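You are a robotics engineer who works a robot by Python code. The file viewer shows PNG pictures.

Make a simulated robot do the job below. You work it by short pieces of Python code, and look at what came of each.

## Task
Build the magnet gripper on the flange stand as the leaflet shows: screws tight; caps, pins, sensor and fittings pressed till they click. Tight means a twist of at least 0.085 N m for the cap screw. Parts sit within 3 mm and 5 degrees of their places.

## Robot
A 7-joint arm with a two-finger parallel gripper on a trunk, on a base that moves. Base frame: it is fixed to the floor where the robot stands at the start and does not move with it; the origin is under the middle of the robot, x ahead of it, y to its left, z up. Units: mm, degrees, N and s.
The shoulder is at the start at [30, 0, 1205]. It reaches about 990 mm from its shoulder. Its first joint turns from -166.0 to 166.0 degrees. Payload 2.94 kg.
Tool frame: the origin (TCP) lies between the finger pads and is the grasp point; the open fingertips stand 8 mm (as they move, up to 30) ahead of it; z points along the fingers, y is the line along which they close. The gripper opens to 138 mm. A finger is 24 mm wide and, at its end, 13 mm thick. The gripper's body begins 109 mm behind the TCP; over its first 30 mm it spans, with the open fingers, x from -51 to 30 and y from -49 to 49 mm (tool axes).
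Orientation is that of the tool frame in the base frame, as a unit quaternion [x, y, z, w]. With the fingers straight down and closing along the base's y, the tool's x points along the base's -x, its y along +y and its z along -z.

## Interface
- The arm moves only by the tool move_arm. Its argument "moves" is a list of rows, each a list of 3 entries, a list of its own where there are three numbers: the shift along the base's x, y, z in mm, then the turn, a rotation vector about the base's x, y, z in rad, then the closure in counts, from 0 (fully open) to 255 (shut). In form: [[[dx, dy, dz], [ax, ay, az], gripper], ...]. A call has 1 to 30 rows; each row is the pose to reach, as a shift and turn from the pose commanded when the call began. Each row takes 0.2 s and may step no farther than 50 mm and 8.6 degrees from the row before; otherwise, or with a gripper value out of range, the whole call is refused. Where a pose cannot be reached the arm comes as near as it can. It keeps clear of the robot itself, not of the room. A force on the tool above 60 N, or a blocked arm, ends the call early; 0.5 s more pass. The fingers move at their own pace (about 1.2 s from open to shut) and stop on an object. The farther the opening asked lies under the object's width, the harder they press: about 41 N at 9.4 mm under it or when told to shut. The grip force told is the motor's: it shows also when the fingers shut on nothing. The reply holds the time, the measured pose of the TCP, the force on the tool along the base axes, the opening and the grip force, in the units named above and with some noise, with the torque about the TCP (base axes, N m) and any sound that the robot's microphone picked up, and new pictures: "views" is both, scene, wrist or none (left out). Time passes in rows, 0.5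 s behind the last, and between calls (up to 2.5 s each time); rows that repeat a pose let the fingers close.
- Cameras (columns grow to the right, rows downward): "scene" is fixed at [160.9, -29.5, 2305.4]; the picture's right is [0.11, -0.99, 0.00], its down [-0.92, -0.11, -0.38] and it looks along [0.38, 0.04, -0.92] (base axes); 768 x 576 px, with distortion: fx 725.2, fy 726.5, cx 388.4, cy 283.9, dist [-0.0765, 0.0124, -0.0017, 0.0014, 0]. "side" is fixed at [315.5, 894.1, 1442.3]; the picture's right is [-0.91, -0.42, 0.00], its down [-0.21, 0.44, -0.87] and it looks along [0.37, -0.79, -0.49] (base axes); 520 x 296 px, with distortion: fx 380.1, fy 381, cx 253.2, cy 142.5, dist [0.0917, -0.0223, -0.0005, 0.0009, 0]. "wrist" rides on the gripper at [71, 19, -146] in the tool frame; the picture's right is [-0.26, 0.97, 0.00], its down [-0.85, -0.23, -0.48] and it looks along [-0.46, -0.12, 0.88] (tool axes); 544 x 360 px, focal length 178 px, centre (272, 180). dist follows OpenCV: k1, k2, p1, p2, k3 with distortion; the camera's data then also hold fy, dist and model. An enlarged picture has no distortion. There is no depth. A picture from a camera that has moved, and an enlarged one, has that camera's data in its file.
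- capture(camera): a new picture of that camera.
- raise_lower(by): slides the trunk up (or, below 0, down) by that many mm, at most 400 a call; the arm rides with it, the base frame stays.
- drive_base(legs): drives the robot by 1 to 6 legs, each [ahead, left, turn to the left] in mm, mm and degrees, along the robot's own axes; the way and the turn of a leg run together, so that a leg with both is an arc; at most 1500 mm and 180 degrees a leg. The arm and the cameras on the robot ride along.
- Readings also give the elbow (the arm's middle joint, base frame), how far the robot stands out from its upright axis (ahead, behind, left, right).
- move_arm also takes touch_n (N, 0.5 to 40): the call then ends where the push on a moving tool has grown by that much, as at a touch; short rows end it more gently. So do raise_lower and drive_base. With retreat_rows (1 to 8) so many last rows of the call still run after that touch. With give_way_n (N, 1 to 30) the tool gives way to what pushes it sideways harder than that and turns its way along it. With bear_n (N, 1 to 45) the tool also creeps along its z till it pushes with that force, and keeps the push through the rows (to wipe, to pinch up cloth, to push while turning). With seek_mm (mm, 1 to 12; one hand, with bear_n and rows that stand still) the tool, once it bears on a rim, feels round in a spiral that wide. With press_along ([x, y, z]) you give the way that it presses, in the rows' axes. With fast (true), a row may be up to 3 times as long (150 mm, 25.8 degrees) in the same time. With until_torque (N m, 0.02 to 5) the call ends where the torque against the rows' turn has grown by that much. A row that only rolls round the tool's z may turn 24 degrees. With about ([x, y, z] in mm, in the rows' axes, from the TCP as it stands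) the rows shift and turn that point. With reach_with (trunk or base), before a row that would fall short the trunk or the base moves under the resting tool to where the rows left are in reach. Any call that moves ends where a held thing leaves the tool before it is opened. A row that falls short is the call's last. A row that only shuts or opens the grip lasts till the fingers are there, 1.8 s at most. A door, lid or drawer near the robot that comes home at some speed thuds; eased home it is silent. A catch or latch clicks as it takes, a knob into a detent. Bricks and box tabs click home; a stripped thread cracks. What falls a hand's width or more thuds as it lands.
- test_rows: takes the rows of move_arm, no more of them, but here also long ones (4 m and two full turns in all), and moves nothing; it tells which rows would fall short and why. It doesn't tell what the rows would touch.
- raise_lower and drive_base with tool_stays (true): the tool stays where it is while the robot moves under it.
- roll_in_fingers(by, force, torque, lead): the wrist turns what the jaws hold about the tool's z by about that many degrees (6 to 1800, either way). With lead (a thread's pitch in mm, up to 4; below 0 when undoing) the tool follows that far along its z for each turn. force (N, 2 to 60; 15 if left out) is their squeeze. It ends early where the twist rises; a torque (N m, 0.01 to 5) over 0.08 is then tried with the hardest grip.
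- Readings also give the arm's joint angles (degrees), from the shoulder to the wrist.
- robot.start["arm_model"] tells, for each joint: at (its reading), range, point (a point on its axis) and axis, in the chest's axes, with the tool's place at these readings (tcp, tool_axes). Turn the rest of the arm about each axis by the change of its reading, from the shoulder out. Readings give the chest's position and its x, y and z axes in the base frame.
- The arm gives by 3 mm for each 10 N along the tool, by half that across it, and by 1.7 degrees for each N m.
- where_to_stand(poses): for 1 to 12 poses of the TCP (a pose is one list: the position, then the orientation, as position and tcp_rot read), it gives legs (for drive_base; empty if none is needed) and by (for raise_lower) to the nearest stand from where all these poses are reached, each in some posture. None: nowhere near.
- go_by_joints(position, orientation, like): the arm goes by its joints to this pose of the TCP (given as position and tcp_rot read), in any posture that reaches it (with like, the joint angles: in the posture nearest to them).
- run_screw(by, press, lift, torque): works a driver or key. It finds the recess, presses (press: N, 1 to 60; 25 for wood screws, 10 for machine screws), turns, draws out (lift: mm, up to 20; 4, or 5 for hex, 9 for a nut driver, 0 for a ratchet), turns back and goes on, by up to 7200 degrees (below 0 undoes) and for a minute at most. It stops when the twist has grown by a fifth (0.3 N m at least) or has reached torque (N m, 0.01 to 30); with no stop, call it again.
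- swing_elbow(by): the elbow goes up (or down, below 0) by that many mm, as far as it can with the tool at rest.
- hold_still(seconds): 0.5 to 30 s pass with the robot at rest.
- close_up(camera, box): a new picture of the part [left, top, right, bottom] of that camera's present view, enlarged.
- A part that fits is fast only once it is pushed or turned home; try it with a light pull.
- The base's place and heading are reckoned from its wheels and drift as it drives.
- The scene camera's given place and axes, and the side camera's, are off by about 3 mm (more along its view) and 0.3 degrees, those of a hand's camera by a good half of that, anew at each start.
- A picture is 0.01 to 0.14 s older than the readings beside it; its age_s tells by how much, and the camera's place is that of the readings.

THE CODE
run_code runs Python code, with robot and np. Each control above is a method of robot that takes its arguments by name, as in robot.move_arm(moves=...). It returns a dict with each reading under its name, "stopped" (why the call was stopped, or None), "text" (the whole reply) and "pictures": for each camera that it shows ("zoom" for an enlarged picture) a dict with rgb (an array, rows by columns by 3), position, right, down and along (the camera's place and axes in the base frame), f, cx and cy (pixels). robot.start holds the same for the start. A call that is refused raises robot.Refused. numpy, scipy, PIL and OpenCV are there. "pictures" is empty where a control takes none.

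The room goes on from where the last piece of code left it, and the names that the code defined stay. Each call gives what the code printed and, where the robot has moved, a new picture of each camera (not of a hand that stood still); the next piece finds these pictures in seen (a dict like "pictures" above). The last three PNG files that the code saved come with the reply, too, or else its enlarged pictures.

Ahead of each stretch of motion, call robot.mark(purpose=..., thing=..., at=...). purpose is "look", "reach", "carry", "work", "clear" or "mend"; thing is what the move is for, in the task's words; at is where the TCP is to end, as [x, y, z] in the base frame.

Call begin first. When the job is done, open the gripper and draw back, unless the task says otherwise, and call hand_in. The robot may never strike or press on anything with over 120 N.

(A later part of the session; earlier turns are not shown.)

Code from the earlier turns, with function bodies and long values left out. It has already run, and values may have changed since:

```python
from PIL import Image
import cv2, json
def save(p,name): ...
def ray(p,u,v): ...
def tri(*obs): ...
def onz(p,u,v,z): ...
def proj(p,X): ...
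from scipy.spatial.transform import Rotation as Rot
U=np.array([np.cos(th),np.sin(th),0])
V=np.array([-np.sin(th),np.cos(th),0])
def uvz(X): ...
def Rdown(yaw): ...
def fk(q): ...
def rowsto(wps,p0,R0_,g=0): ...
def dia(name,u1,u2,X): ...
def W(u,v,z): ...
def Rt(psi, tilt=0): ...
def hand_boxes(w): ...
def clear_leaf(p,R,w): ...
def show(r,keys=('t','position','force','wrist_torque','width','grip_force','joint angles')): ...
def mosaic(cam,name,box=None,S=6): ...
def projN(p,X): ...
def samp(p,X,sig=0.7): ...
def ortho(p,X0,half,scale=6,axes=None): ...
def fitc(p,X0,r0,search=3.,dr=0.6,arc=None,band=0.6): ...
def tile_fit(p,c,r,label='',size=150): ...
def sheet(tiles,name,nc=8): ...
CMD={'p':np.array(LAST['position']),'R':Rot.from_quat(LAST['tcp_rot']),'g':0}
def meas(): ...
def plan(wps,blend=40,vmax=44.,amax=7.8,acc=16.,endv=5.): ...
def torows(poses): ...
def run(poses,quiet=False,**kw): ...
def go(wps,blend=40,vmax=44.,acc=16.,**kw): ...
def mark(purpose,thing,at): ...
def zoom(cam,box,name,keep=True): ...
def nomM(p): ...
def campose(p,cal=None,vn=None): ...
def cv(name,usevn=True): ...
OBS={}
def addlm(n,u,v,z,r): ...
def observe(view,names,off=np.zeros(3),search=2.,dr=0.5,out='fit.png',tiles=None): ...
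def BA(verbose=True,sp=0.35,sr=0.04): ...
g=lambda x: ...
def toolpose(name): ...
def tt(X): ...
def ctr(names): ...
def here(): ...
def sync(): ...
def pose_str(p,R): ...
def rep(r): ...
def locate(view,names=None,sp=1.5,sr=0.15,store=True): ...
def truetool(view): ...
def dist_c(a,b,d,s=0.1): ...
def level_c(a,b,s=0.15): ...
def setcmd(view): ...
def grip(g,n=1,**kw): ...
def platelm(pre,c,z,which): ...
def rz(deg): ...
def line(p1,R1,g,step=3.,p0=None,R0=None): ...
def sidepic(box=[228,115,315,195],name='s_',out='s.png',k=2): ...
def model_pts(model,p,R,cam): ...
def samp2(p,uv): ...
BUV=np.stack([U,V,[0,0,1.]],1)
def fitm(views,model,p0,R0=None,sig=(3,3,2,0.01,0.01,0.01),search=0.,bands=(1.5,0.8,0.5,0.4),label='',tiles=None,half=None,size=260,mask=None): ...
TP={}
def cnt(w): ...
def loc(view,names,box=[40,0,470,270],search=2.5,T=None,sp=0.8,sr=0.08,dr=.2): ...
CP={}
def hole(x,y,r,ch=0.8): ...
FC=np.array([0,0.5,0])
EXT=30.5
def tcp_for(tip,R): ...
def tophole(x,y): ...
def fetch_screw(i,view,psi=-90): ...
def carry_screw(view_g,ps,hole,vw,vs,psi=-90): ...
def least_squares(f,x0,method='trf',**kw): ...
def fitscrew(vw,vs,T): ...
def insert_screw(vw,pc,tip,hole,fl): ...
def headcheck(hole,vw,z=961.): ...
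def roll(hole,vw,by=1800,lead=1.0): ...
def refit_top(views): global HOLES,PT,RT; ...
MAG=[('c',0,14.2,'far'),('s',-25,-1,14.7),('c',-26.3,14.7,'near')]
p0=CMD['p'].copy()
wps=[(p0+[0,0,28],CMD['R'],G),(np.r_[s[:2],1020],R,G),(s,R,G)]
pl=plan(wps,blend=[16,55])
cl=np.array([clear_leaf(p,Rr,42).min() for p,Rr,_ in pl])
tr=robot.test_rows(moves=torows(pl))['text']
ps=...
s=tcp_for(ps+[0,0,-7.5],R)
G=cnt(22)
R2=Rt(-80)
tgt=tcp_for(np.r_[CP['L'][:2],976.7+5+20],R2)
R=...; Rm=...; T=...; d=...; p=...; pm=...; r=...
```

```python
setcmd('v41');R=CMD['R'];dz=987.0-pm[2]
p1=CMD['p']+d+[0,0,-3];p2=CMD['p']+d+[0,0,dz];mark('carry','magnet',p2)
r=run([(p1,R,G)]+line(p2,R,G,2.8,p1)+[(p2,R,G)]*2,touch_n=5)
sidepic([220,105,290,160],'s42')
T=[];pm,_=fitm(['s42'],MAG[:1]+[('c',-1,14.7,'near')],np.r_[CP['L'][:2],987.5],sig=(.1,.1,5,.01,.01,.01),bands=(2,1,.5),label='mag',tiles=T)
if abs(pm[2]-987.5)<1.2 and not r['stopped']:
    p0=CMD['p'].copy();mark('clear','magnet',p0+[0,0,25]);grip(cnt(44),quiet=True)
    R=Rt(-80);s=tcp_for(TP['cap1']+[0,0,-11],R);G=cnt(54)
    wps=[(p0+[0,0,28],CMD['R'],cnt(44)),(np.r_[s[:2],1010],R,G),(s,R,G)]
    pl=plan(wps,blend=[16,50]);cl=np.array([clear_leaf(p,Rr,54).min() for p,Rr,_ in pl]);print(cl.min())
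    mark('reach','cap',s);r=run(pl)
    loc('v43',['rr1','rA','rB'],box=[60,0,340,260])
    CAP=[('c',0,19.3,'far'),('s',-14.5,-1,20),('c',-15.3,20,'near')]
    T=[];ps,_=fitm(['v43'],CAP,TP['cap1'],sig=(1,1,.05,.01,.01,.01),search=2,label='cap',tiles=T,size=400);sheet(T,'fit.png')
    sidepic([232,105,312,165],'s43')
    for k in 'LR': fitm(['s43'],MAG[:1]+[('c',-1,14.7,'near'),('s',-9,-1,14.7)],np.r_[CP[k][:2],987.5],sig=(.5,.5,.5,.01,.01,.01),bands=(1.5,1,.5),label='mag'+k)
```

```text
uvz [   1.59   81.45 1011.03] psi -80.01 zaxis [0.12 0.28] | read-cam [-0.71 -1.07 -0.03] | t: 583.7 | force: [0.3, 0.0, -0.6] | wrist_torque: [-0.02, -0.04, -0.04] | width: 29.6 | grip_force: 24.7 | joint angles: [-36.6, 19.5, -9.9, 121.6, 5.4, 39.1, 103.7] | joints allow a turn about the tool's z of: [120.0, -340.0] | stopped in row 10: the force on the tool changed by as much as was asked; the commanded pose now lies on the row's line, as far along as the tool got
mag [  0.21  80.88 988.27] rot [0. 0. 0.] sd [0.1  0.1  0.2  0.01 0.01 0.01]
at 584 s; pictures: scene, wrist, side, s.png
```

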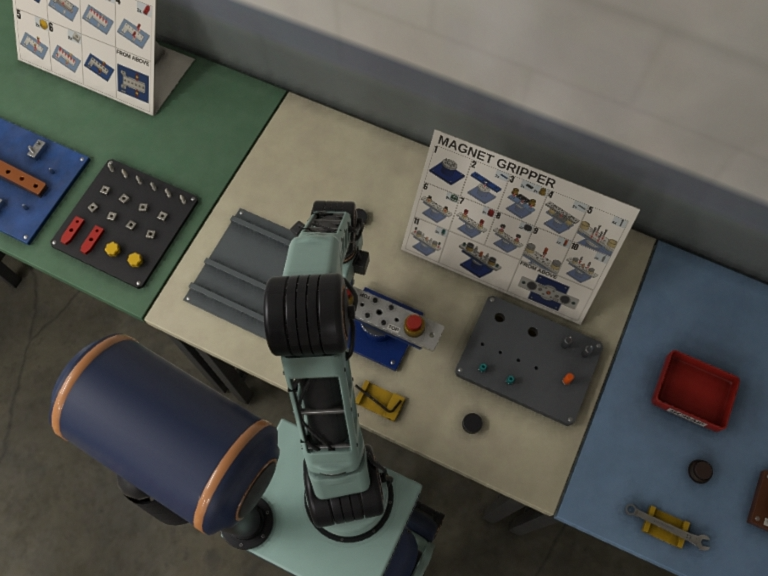

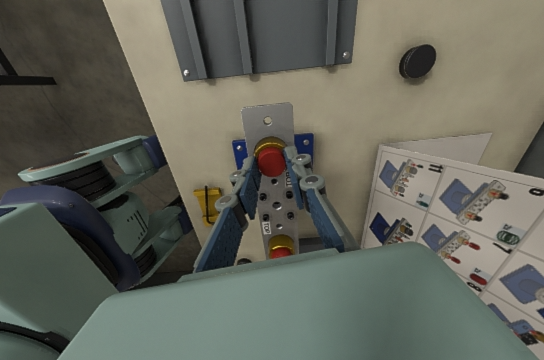

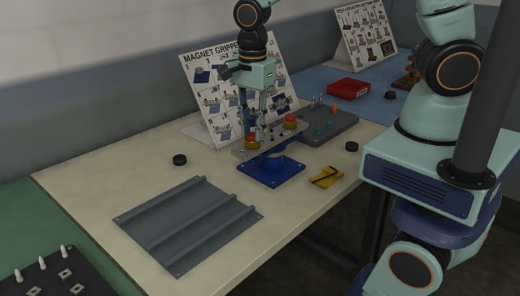

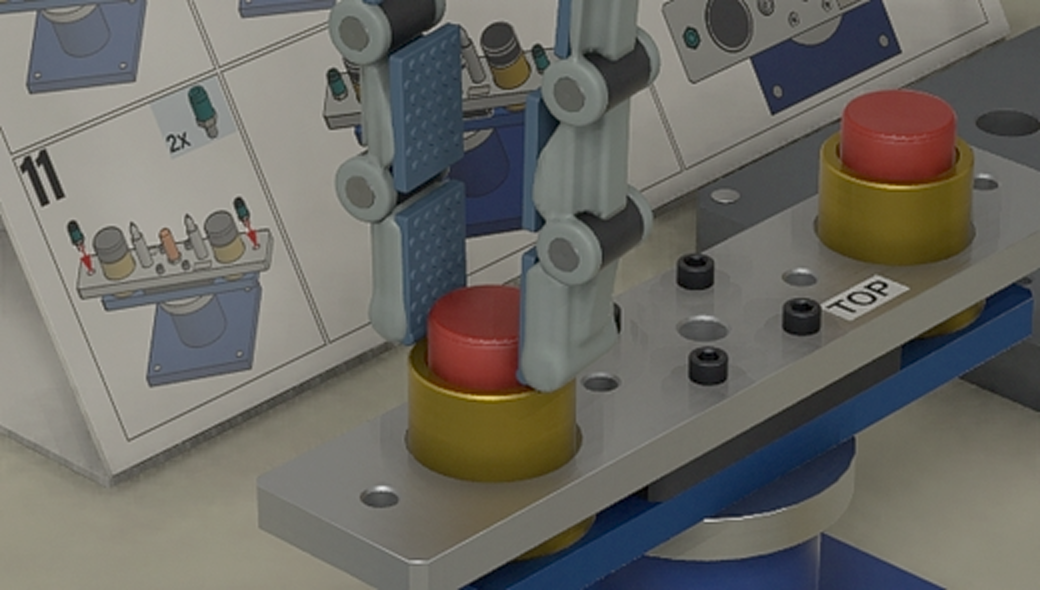

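```python
p0=CMD['p'].copy();mark('clear','magnet',p0+[0,0,25]);grip(cnt(44),quiet=True)
R=Rt(-80);s=tcp_for(TP['cap1']+[0,0,-11],R);G=cnt(54)
wps=[(p0+[0,0,28],CMD['R'],cnt(44)),(np.r_[s[:2],1010],R,G),(s,R,G)]
pl=plan(wps,blend=[16,50]);cl=np.array([clear_leaf(p,Rr,54).min() for p,Rr,_ in pl]);print(cl.min())
mark('reach','cap',s);r=run(pl)
loc('v43',['rr1','rA','rB'],box=[60,0,340,260])
CAP=[('c',0,19.3,'far'),('s',-14.5,-1,20),('c',-15.3,20,'near')]
T=[];ps,_=fitm(['v43'],CAP,TP['cap1'],sig=(1,1,.05,.01,.01,.01),search=2,label='cap',tiles=T,size=400);sheet(T,'fit.png')
sidepic([232,105,312,165],'s43')
for k in 'LR': fitm(['s43'],MAG[:1]+[('c',-1,14.7,'near'),('s',-9,-1,14.7)],np.r_[CP[k][:2],987.5],sig=(.5,.5,.5,.01,.01,.01),bands=(1.5,1,.5),label='mag'+k)
```

```text
67.66813247183464
uvz [213.06 161.17 882.63] psi -80.03 zaxis [0.02 0.21] | read-cam [ 1.8  -0.34  0.27] | t: 587.0 | force: [-0.5, -0.1, -0.5] | wrist_torque: [-0.01, -0.02, -0.01] | width: 54.1 | grip_force: 0.0 | joint angles: [-29.6, 61.3, -8.3, 67.9, 9.6, 51.3, 100.2] | joints allow a turn about the tool's z of: [90.0, -310.0]
v43 vn [-0.32 -0.96  0.19 -0.02  0.    0.06] med 0.04 []
true uvz [213.15 160.12 882.84] psi -79.97 zaxis [0.02 0.2 ] | cmd uvz [214.78 161.73 883.34] psi -80.00 zaxis [0. 0.]
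cap [214.97 162.31 863.84] rot [-0.  0.  0.] sd [0.06 0.06 0.05 0.01 0.01 0.01]
magL [  0.39  80.77 987.89] rot [-0. -0.  0.] sd [0.33 0.34 0.27 0.01 0.01 0.01]
magR [  1.2  -71.17 987.66] rot [-0.  0.  0.] sd [0.32 0.38 0.27 0.01 0.01 0.01]
at 587 s; pictures: scene, wrist, side, loc.png, fit.png, s.png
```

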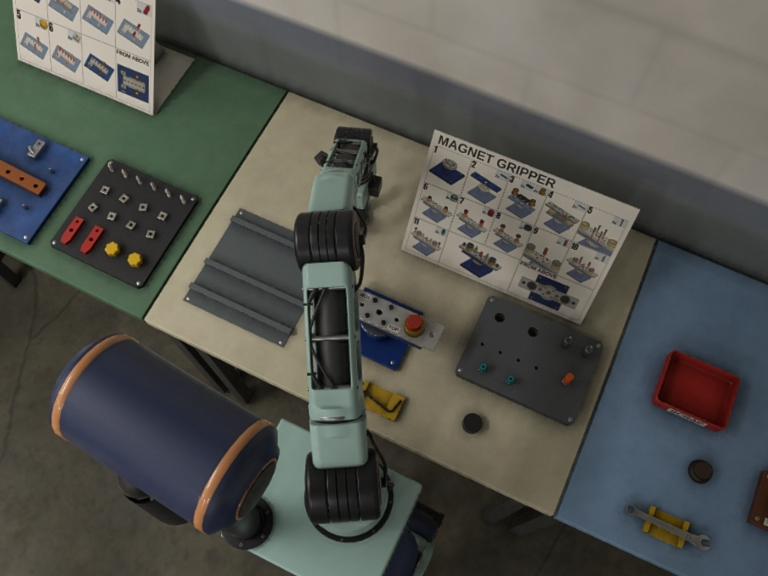

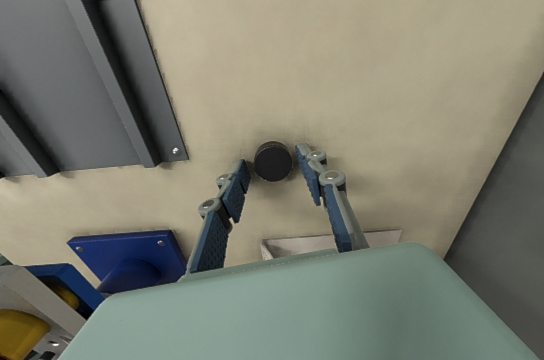

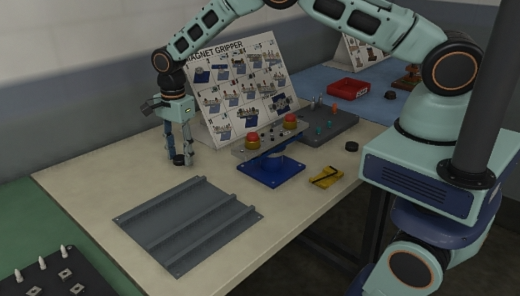

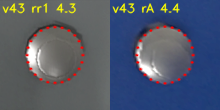

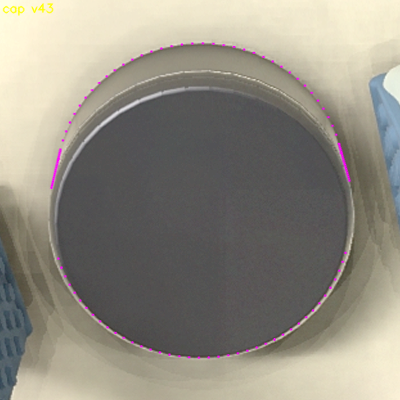

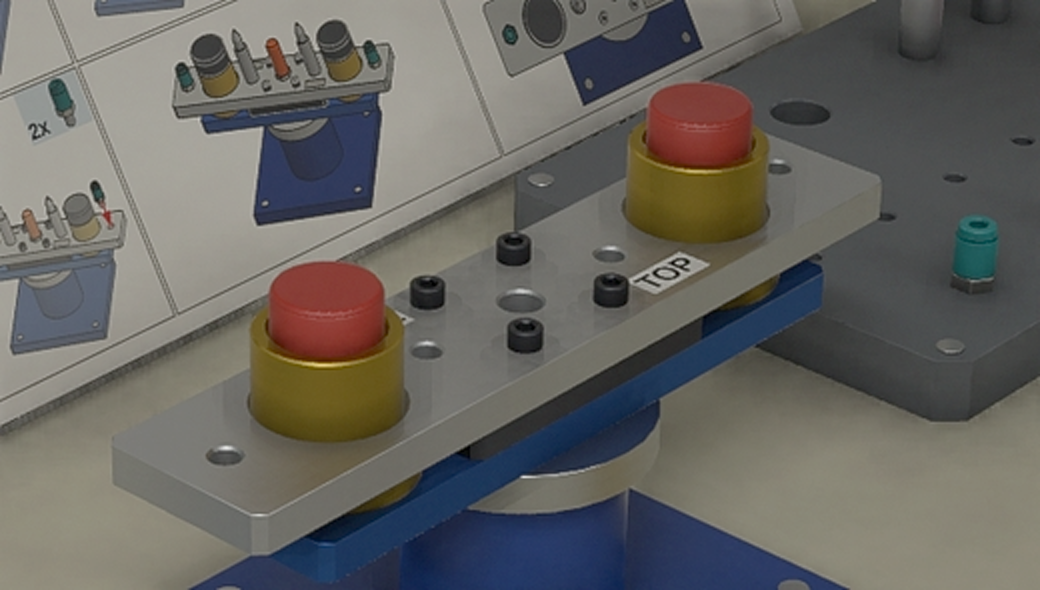

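```python
setcmd('v43');R=Rt(-80);s=tcp_for(ps+[0,0,-11],R)
G=cnt(29);r=run([(s,R,cnt(50)),(s,R,cnt(46)),(s,R,G)],quiet=True);r=grip(G)
R2=Rt(-80);tgt=tcp_for(np.r_[CP['L'][:2],998.],R2)
mark('carry','cap',tgt)
if r['grip_force']>20 and r['width']>36:
    r=go([(np.r_[s[:2],1040],R,G),(tgt+[0,0,20],R2,G),(tgt,R2,G)],blend=[70,14])
    sidepic([220,105,290,160],'s44')
    loc('v44',['rA','rD','rr0','rr1'],box=[120,0,420,250])
    p,R=truetool('v44')
    T=[];pm,Rm=fitm(['v44','s44'],CAP,p+R.apply(FC+[0,0,EXT])+[0,0,11],sig=(1,1,1,1,1,.01),search=1.5,label='cap',tiles=T,size=400);sheet(T,'fit.png')
    d=(CP['L']-(pm+Rm.apply([0,0,-15])))*[1,1,0];print(d@BUV)
```

```text
uvz [213.9  162.72 884.69] psi -80.13 zaxis [-0.29 -0.58] | read-cam [ 0.98  0.55 -0.89] | t: 588.3 | force: [-0.2, 0.2, -0.8] | mean force: [0.04, 0.22, 0.04] | wrist_torque: [0.0, 0.0, 0.0] | width: 39.6 | grip_force: 40.5 | joint angles: [-30.1, 61.9, -8.7, 66.5, 9.2, 52.6, 101.0] | joints allow a turn about the tool's z of: [90.0, -310.0]
uvz [  -0.66   82.45 1028.84] psi -80.15 zaxis [-0.27 -0.47] | read-cam [ 0.86  0.23 -0.44] | t: 591.1 | force: [-0.3, 0.0, -0.6] | wrist_torque: [-0.03, -0.01, 0.02] | width: 39.6 | grip_force: 41.1 | joint angles: [-38.8, 18.0, -11.9, 120.2, 4.9, 42.7, 104.5] | joints allow a turn about the tool's z of: [120.0, -340.0]
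v44 vn [ 0.2  -0.57 -0.57 -0.05 -0.04  0.01] med 0.05 [('rr0', 0.9)]
true uvz [  -0.14   81.88 1028.31] psi -80.15 zaxis [-0.21 -0.51] | cmd uvz [  -0.28   80.8  1028.5 ] psi -80.00 zaxis [0. 0.]
cap [   0.33   81.17 1007.75] rot [-0.44 -0.37 -0.  ] sd [0.1  0.16 0.18 0.64 0.59 0.01]
[-0.22 -0.17  0.  ]
at 591 s; pictures: scene, wrist, side, s.png, loc.png, fit.png
```

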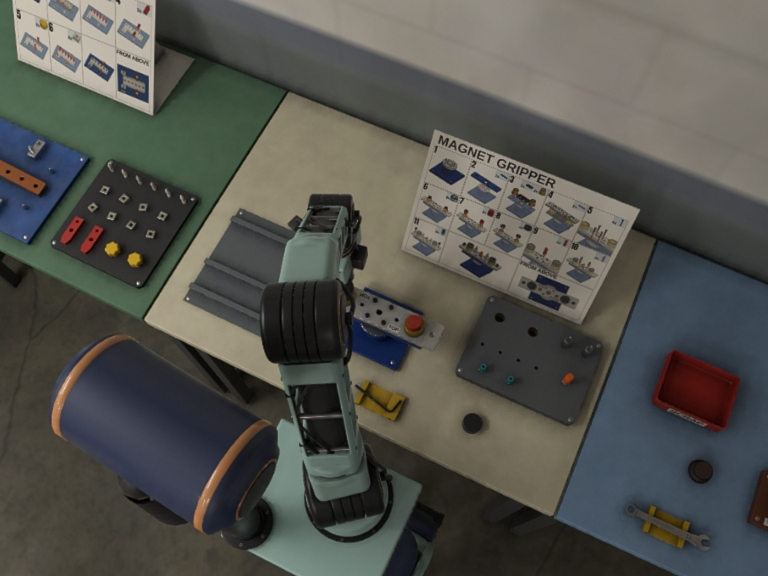

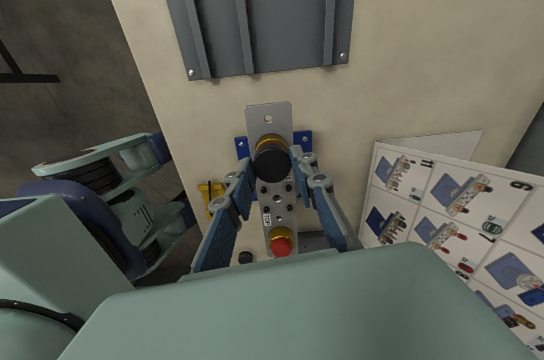

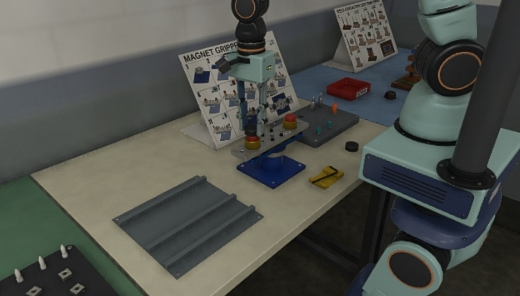

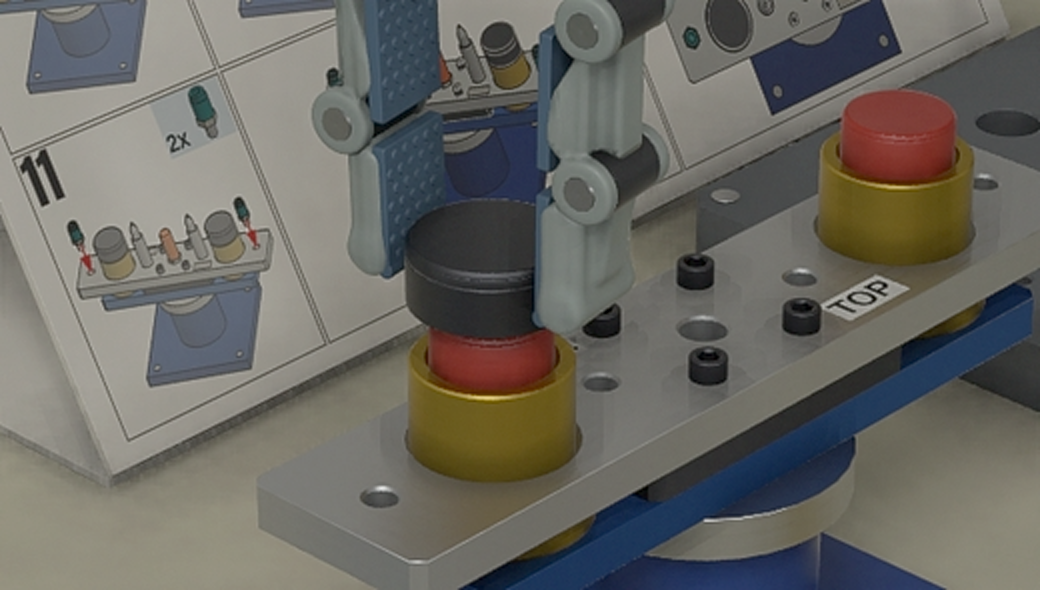

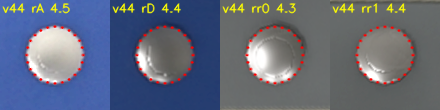

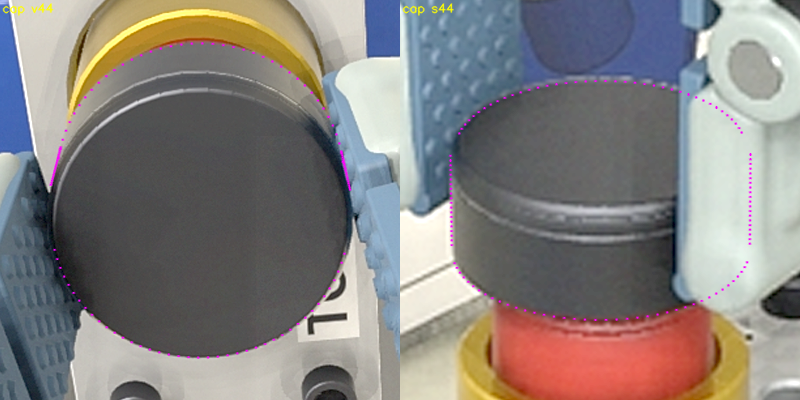

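```python
setcmd('v44');R=Rot.from_rotvec(np.radians(0.4*U+0.0*V))*CMD['R']
tipc=CMD['p']+CMD['R'].apply([0,0,25]);p1=tipc+d-R.apply([0,0,25])+[0,0,-2]
seat=np.r_[p1[:2],CMD['p'][2]+992.4-pm[2]];p2=seat+[0,0,-6]
mark('work','cap',seat)
r=run([(p1,R,G)]+line(seat+[0,0,1],R,G,2.4,p1,R)+line(p2,R,G,1.2,seat+[0,0,1],R)+[(p2,R,G)]*2,touch_n=30)
sidepic([220,105,290,160],'s45')
T=[];pm2,_=fitm(['s45'],CAP,np.r_[CP['L'][:2],992.5],sig=(.2,.2,5,.01,.01,.01),bands=(2,1,.5),label='cap',tiles=T,size=400);sheet(T,'fit.png')
```

```text
uvz [   0.41   82.44 1014.1 ] psi -80.19 zaxis [-0.13  0.17] | read-cam [-0.8  -1.12  0.1 ] | t: 594.2 | force: [-1.3, 0.2, 13.4] | mean force: [-1.17, -0.11, 12.98] | wrist_torque: [-0.03, 0.19, 0.02] | width: 39.8 | grip_force: 40.6 | joint angles: [-38.0, 19.6, -11.4, 121.1, 6.2, 39.9, 103.1] | joints allow a turn about the tool's z of: [120.0, -340.0] | heard: snap
cap [  0.23  80.91 992.64] rot [-0. -0. -0.] sd [0.18 0.18 0.22 0.01 0.01 0.01]
at 594 s; pictures: scene, wrist, side, s.png, fit.png
```

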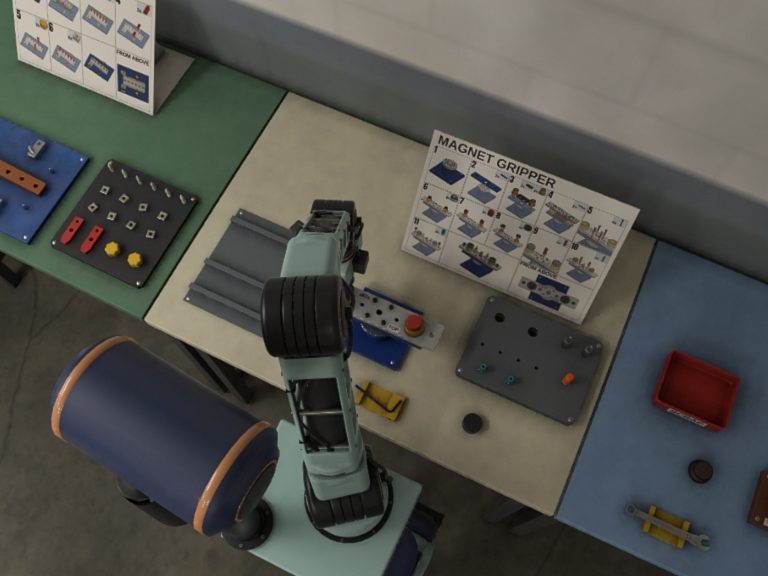

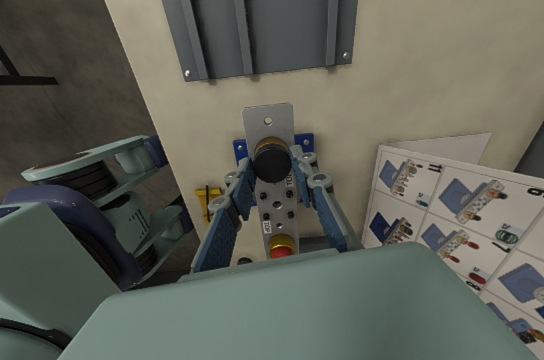

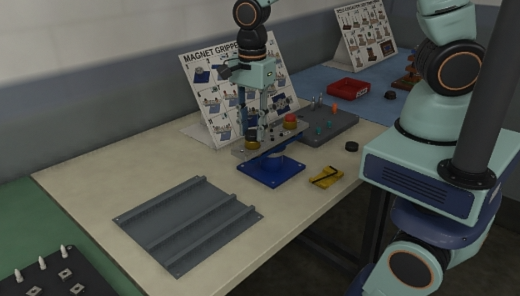

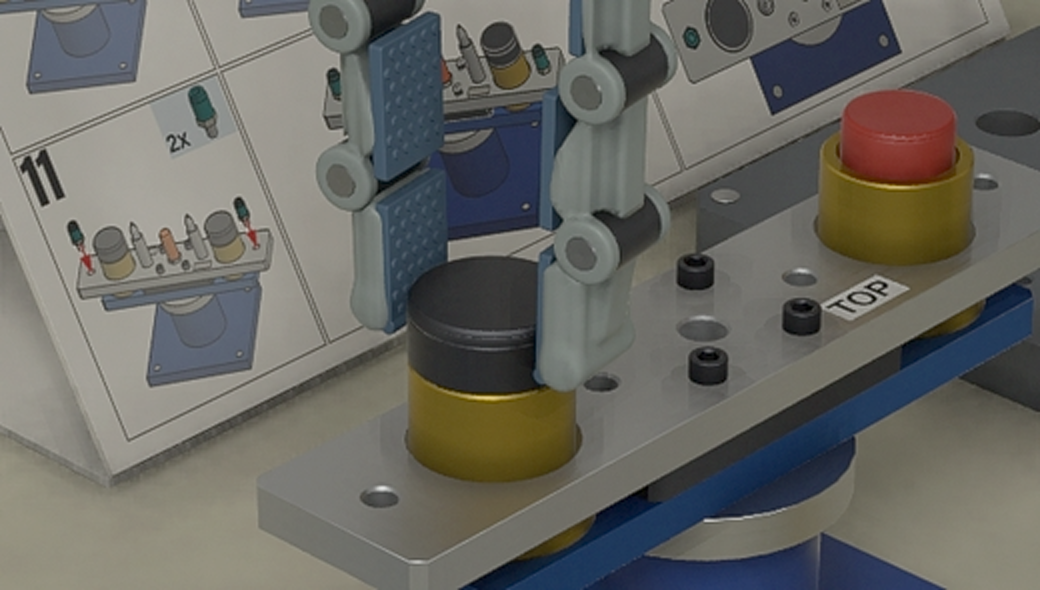

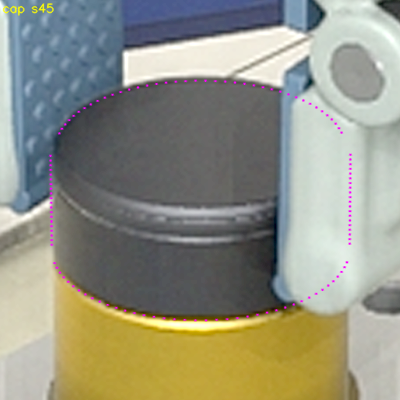

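```python
def pull(up,thing):
    p3=CMD['p']+[0,0,up];mark('work',thing,p3)
    return run(line(p3,CMD['R'],CMD['g'],2.6)+[(p3,CMD['R'],CMD['g'])]*2)
r=pull(7.3,'cap')
sidepic([220,105,290,160],'s46')
pm2,_=fitm(['s46'],CAP,np.r_[CP['L'][:2],992.5],sig=(.2,.2,5,.01,.01,.01),bands=(2,1,.5),label='cap')
```

```text
uvz [   0.36   82.41 1014.12] psi -80.18 zaxis [-0.15  0.16] | read-cam [-0.76 -1.09  0.18] | t: 595.3 | force: [0.0, -0.2, -5.7] | mean force: [0.46, -0.12, -5.89] | wrist_torque: [-0.01, 0.05, -0.06] | width: 39.5 | grip_force: 41.2 | joint angles: [-38.0, 19.3, -11.4, 121.4, 6.1, 39.8, 103.2] | joints allow a turn about the tool's z of: [120.0, -340.0]
cap [  0.23  80.91 992.64] rot [-0. -0. -0.] sd [0.18 0.18 0.22 0.01 0.01 0.01]
at 595 s; pictures: scene, wrist, side, s.png
```

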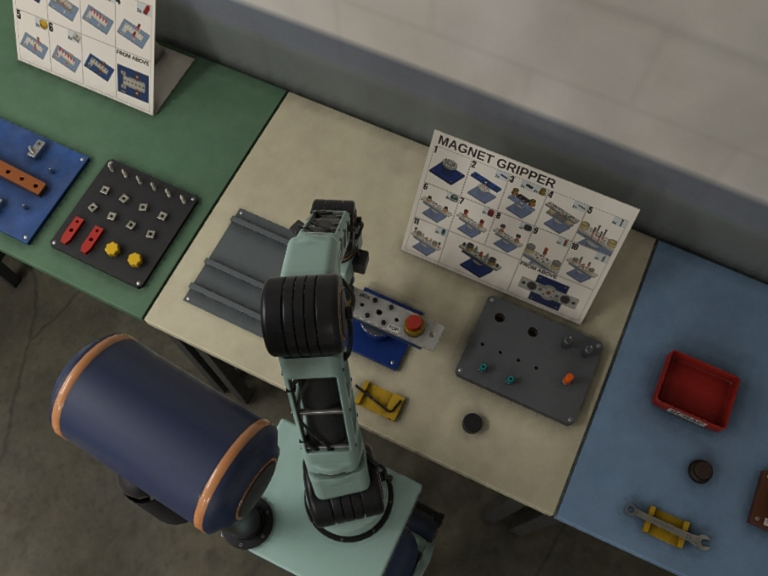

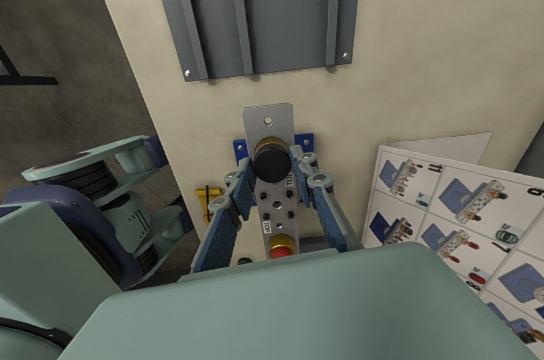

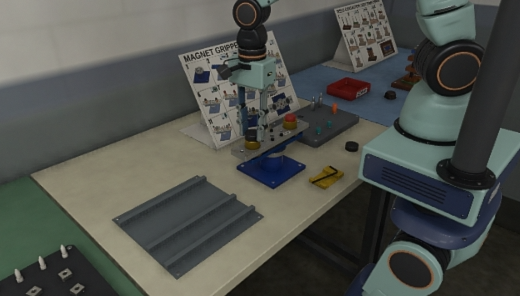

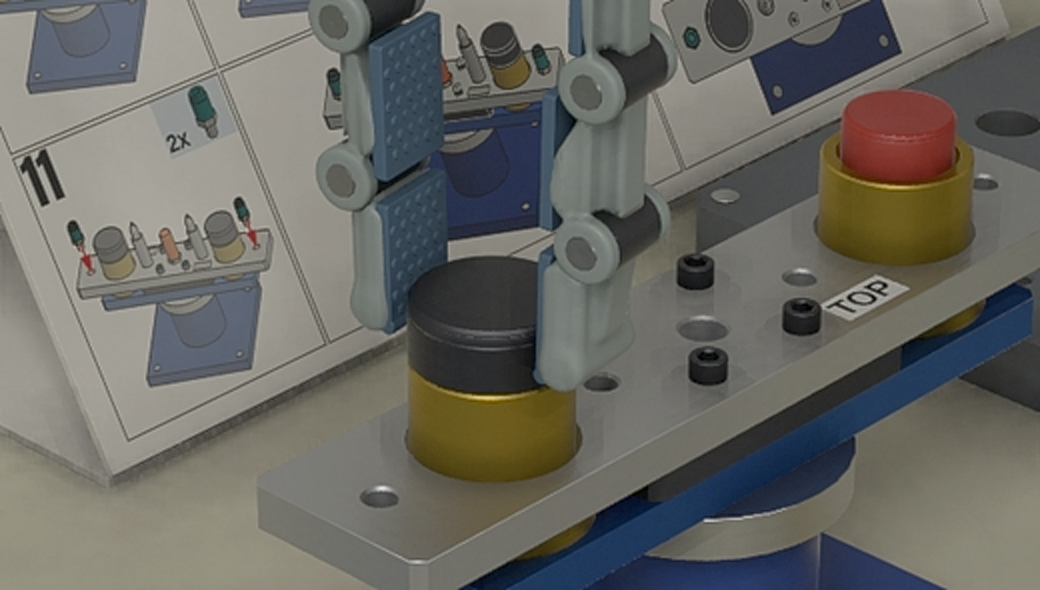

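```python
p0=CMD['p'].copy();mark('clear','cap',p0+[0,0,25]);grip(cnt(54),quiet=True)
R=Rt(-90);s=tcp_for(TP['cap2']+[0,0,-11],R);G=cnt(54)
wps=[(p0+[0,0,32],CMD['R'],G),(np.r_[s[:2],1025],R,G),(s,R,G)]
pl=plan(wps,blend=[16,55]);tr=robot.test_rows(moves=torows(pl))['text'];print(tr)
if 'every row' in tr:
    mark('reach','cap',s);r=run(pl)
    loc('v47',['tD','tC','tA','tB'],box=[150,0,480,260])
    T=[];ps,_=fitm(['v47'],CAP,TP['cap2'],sig=(1,1,.05,.01,.01,.01),search=2,label='cap',tiles=T,size=300);sheet(T,'fit.png')
```

```text
every row is in reach
uvz [-102.33 -250.32  882.44] psi -89.91 zaxis [0.12 0.26] | read-cam [-0.19  1.1   0.66] | t: 599.7 | force: [0.3, -0.1, -0.3] | wrist_torque: [-0.01, 0.0, -0.01] | width: 53.8 | grip_force: 0.0 | joint angles: [20.6, 30.4, -10.2, 143.0, 37.3, 8.7, 24.0] | joints allow a turn about the tool's z of: [180.0, -300.0]
v47 vn [-0.42 -0.64 -0.06 -0.02  0.01 -0.01] med 0.01 []
true uvz [-102.54 -251.11  882.41] psi -89.92 zaxis [0.11 0.24] | cmd uvz [-102.6  -250.45  883.26] psi -90.00 zaxis [0. 0.]
cap [-101.54 -250.07  863.75] rot [-0.  0.  0.] sd [0.06 0.08 0.05 0.01 0.01 0.01]
at 600 s; pictures: scene, wrist, side, loc.png, fit.png
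```

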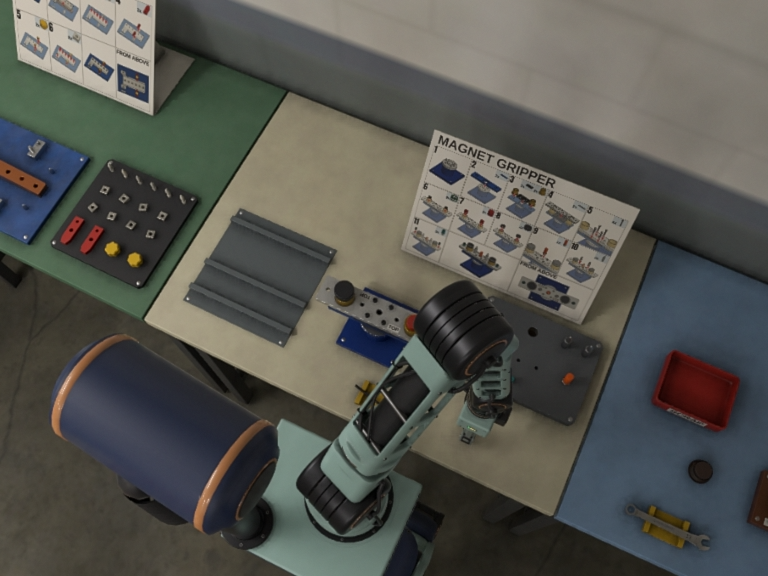

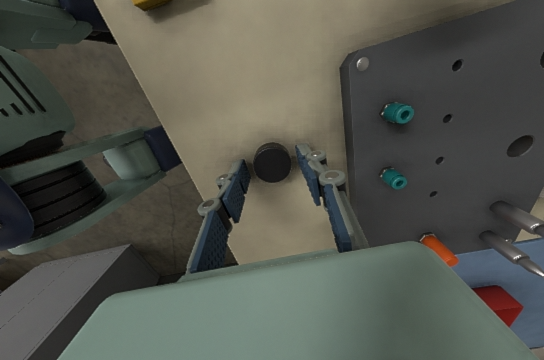

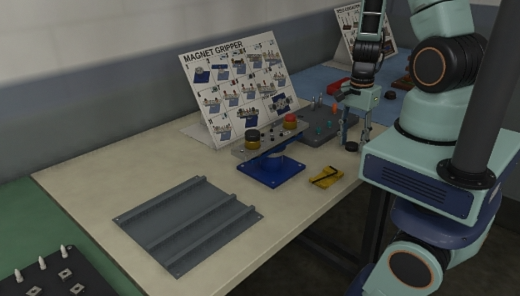

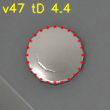

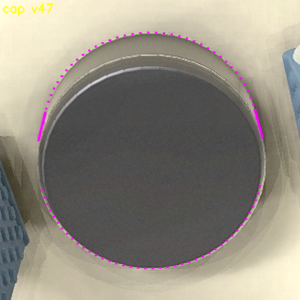

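```python
setcmd('v47');R=Rt(-90);s=tcp_for(ps+[0,0,-11],R)
G=cnt(29);r=run([(s,R,cnt(48)),(s,R,G)],quiet=True);r=grip(G)
R2=Rt(-90);tgt=tcp_for(np.r_[CP['R'][:2],998.],R2)
mark('carry','cap',tgt)
if r['grip_force']>20 and r['width']>36:
    r=go([(np.r_[s[:2],1045],R,G),(tgt+[0,0,20],R2,G),(tgt,R2,G)],blend=[70,14])
    sidepic([255,95,325,150],'s48')
    loc('v48',['rA','rD','rB','rC','tA'],box=[120,0,420,250])
    p,R=truetool('v48')
    T=[];pm,Rm=fitm(['v48','s48'],CAP,p+R.apply(FC+[0,0,EXT])+[0,0,11],sig=(1,1,1,1,1,.01),search=1.5,label='cap',tiles=T,size=400);sheet(T,'fit.png')
    d=(CP['R']-(pm+Rm.apply([0,0,-15])))*[1,1,0];print(d@BUV)
```

```text
uvz [-101.42 -249.52  885.55] psi -90.01 zaxis [0.12 0.17] | read-cam [-0.53  0.49 -0.95] | t: 600.9 | force: [-0.2, -0.7, 0.3] | mean force: [0.1, 0.03, -0.14] | wrist_torque: [0.02, 0.0, 0.0] | width: 39.6 | grip_force: 39.6 | joint angles: [20.1, 30.1, -10.4, 143.2, 37.3, 8.9, 24.3] | joints allow a turn about the tool's z of: [180.0, -300.0]
uvz [  -0.41  -70.03 1029.74] psi -89.99 zaxis [0.08 0.11] | read-cam [ 1.13  0.36 -0.64] | t: 603.6 | force: [-0.4, -0.3, -0.1] | wrist_torque: [0.01, -0.01, 0.01] | width: 39.6 | grip_force: 40.1 | joint angles: [-28.1, 12.3, -24.1, 129.3, 7.8, 39.6, 88.9] | joints allow a turn about the tool's z of: [140.0, -330.0]
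v48 vn [-0.19 -0.43 -0.33 -0.04  0.02  0.03] med 0.04 []
true uvz [  -0.42  -70.63 1029.47] psi -89.95 zaxis [0.07 0.06] | cmd uvz [   0.54  -71.2  1028.5 ] psi -90.00 zaxis [0. 0.]
cap [   0.27  -71.56 1008.52] rot [-0.86  0.05 -0.  ] sd [0.12 0.15 0.18 0.65 0.65 0.01]
[0.77 0.58 0.  ]
at 604 s; pictures: scene, wrist, side, s.png, loc.png, fit.png
```

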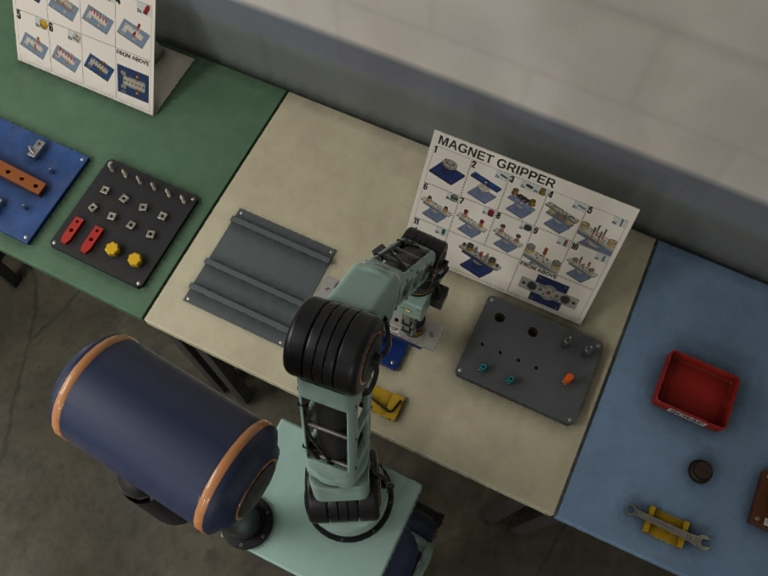

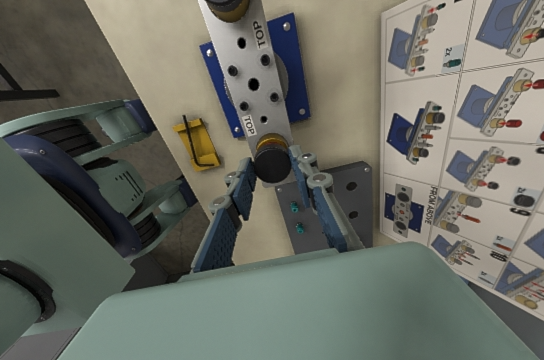

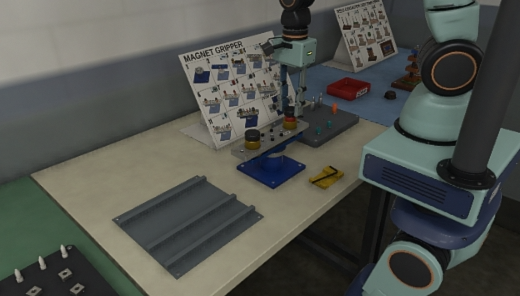

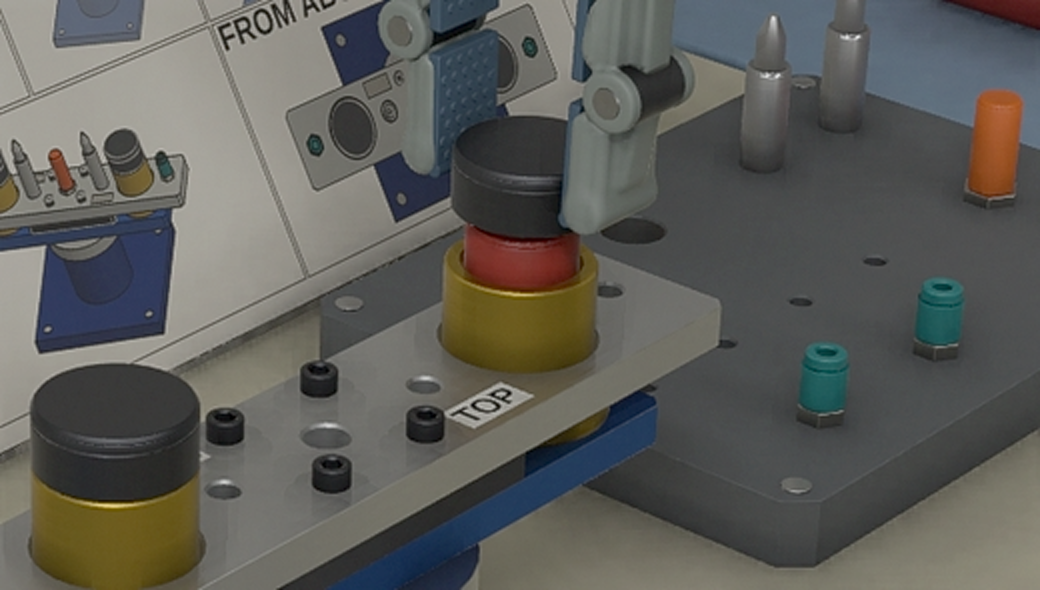

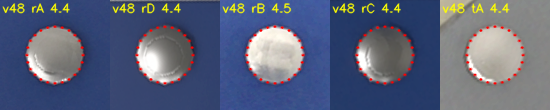

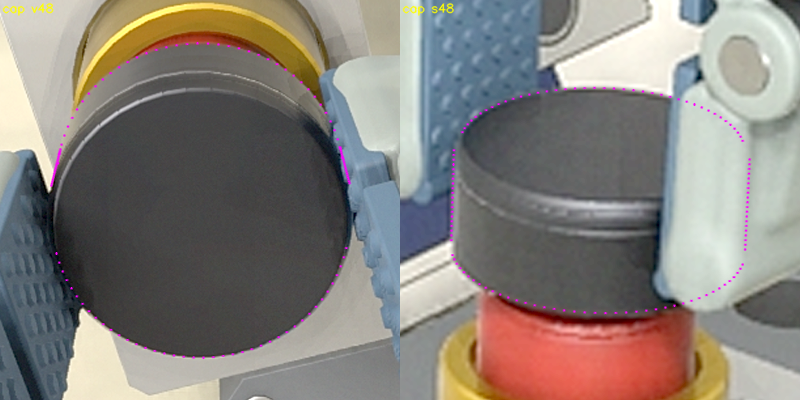

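```python
setcmd('v48');R=CMD['R'];p1=CMD['p']+d+[0,0,-2]
seat=np.r_[p1[:2],CMD['p'][2]+992.4-pm[2]];p2=seat+[0,0,-6]
mark('work','cap',seat)
r=run([(p1,R,G)]+line(seat+[0,0,1],R,G,2.4,p1,R)+line(p2,R,G,1.2,seat+[0,0,1],R)+[(p2,R,G)]*2,touch_n=30)
if 'snap' in r['text'] and not r['stopped']:
    r=pull((r['mean force'][2]+5)/2.6,'cap')
sidepic([255,95,325,150],'s49')
T=[];pm2,_=fitm(['s49'],CAP,np.r_[CP['R'][:2],992.5],sig=(.2,.2,5,.01,.01,.01),bands=(2,1,.5),label='cap',tiles=T,size=300)
# map the sensor, pins and fittings meanwhile
T=[]
SEN=[('c',0,6.5,'far'),('s',-29,-2,7.5)];PIN=[('s',-52,-22,7.5),('c',-20,7.2,'near'),('s',-18,-11,5),('c',0,1.4,'far')];FIT=[('c',0,6.3,'far'),('c',0,3.2,'all'),('s',-15,-1,7)]
for k,mod,vs,pr in [('sens',SEN,['ctray2','s_tray2','v10','s15','v33'],(('tray',512,337),('s_tray',333,89))),('pin1',PIN,['ctray2','s_tray2','v34','s33'],(('tray',511,193),('s_tray',255,60))),('pin2',PIN,['ctray2','s_tray2','v34','v10'],(('tray',589,227),('s_tray',283,48))),
    ('fit1',FIT,['ctray','s_tray2','v15','v47'],(('tray',189,299),('s_tray',274,177))),('fit2',FIT,['ctray','s_tray2','v15','v47'],(('tray',292,345),('s_tray',314,154)))]:
    X,e=tri(*[(cv(o[0]),)+o[1:] for o in pr]);print(k,uvz(X),e)
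    TP[k],_=fitm(vs,mod,X,sig=(2,2,2,.01,.01,.01),search=1.5,label=k,tiles=T,size=220)
sheet(T,'fit.png',7)
```

```text
uvz [  -0.05  -69.38 1012.7 ] psi -90.00 zaxis [0.14 0.12] | read-cam [ 0.56 -0.26  1.9 ] | t: 606.8 | force: [-0.8, 0.6, 14.3] | mean force: [-1.56, 0.65, 13.27] | wrist_torque: [0.01, 0.07, 0.01] | width: 39.6 | grip_force: 39.1 | joint angles: [-27.2, 14.7, -23.3, 129.7, 9.6, 37.0, 87.4] | joints allow a turn about the tool's z of: [130.0, -330.0] | heard: snap
uvz [  -0.05  -69.38 1012.73] psi -89.99 zaxis [0.1  0.11] | read-cam [ 0.65 -0.23  1.87] | t: 607.9 | force: [-0.2, 0.5, -3.6] | mean force: [-0.16, 0.42, -3.44] | wrist_torque: [0.04, -0.03, -0.01] | width: 39.6 | grip_force: 39.3 | joint angles: [-27.3, 14.5, -23.3, 129.9, 9.5, 37.0, 87.5] | joints allow a turn about the tool's z of: [130.0, -330.0]
cap [  1.1  -71.14 992.38] rot [-0. -0. -0.] sd [0.18 0.19 0.23 0.01 0.01 0.01]
sens [  57.19 -390.26  904.09] [0.0, 0.0]
sens [  56.4  -390.    905.03] rot [-0. -0. -0.] sd [0.07 0.04 0.2  0.01 0.01 0.01]
pin1 [ 126.68 -359.81  922.71] [0.3, 0.3]
pin1 [ 126.57 -360.    923.28] rot [0. 0. 0.] sd [0.05 0.08 0.1  0.01 0.01 0.01]
pin2 [ 126.43 -404.81  922.11] [0.2, 0.2]
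pin2 [ 126.64 -405.01  923.26] rot [ 0.  0. -0.] sd [0.04 0.06 0.1  0.01 0.01 0.01]
fit1 [   5.95 -224.71  890.21] [0.2, 0.2]
fit1 [   5.97 -224.91  891.26] rot [-0. -0.  0.] sd [0.07 0.06 0.16 0.01 0.01 0.01]
fit2 [   6.19 -285.29  890.41] [0.1, 0.1]
fit2 [   6.29 -284.96  890.89] rot [-0. -0. -0.] sd [0.07 0.05 0.18 0.01 0.01 0.01]
at 608 s; pictures: scene, wrist, side, s.png, fit.png
```

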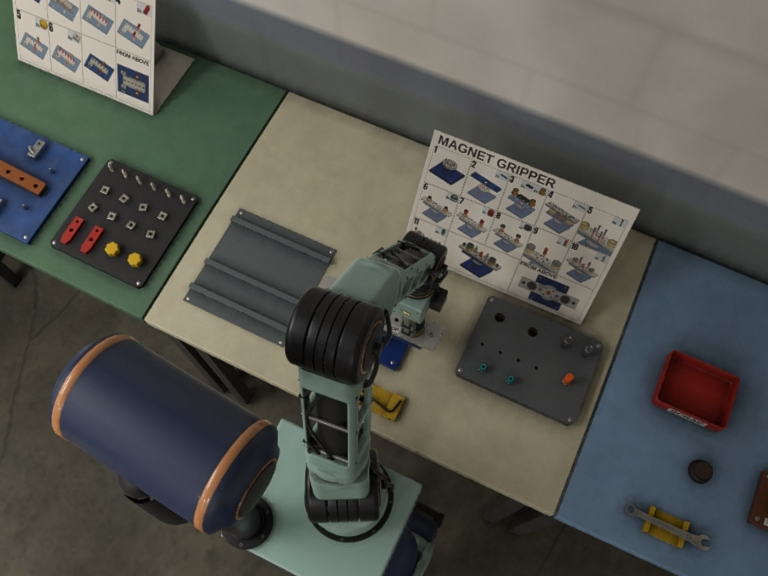

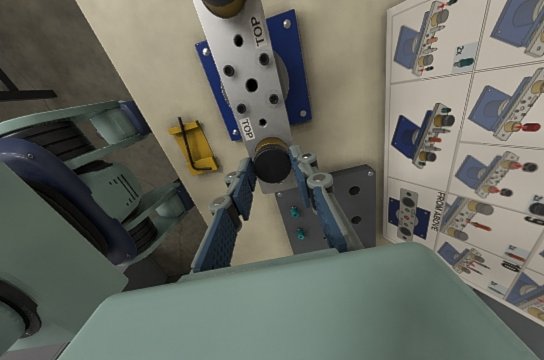

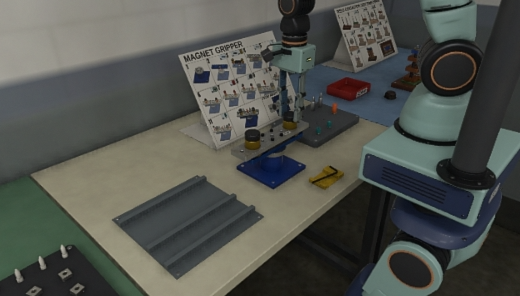

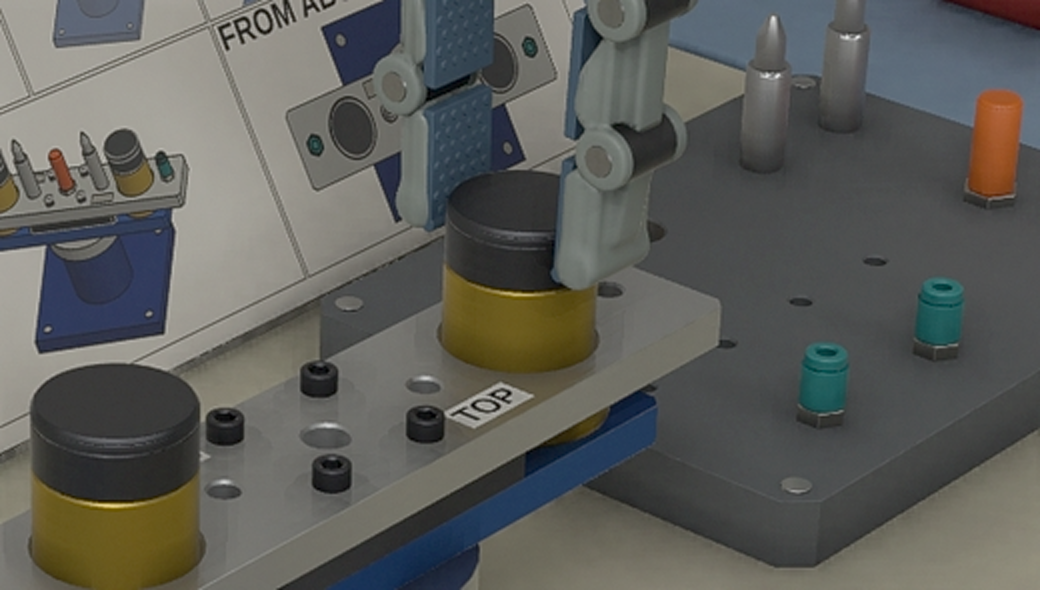

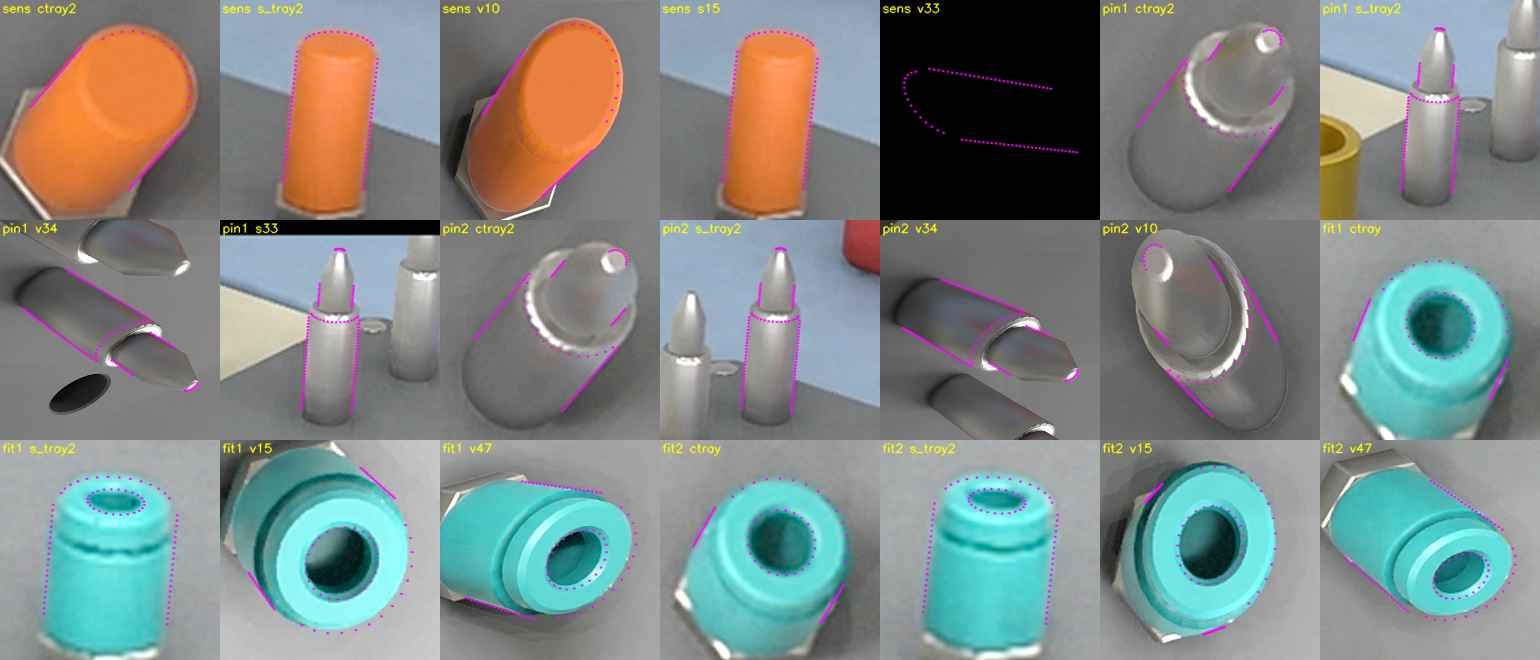

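```python
LB=W(188.6,42.3,850);up=W(336.6,44,1112.5)-LB;up/=np.linalg.norm(up);rt=W(192.4,-376.3,850)-LB;rt/=np.linalg.norm(rt)
im=ortho(cv('v8'),LB+rt*335+up*48,(80,42),8,axes=(rt,-up));Image.fromarray(g(im)).save('a.png')
T=[]
for k,vs in [('sens',['v10','ctray2','v34']),('fit1',['v15','v47','v8']),('fit2',['v15','v47','v8'])]:
    for v in vs:
        im=ortho(cv(v),np.r_[TP[k][:2],873.7],14,10);im=(255*(im/max(np.percentile(im,99),60)).clip(0,1)**0.7).astype(np.uint8);cv2.putText(im,k+' '+v,(2,12),cv2.FONT_HERSHEY_SIMPLEX,0.45,(255,255,0),1,cv2.LINE_AA);T.append(im)
sheet(T,'b.png',3)
```

```text
at 608 s; pictures: a.png, b.png
```

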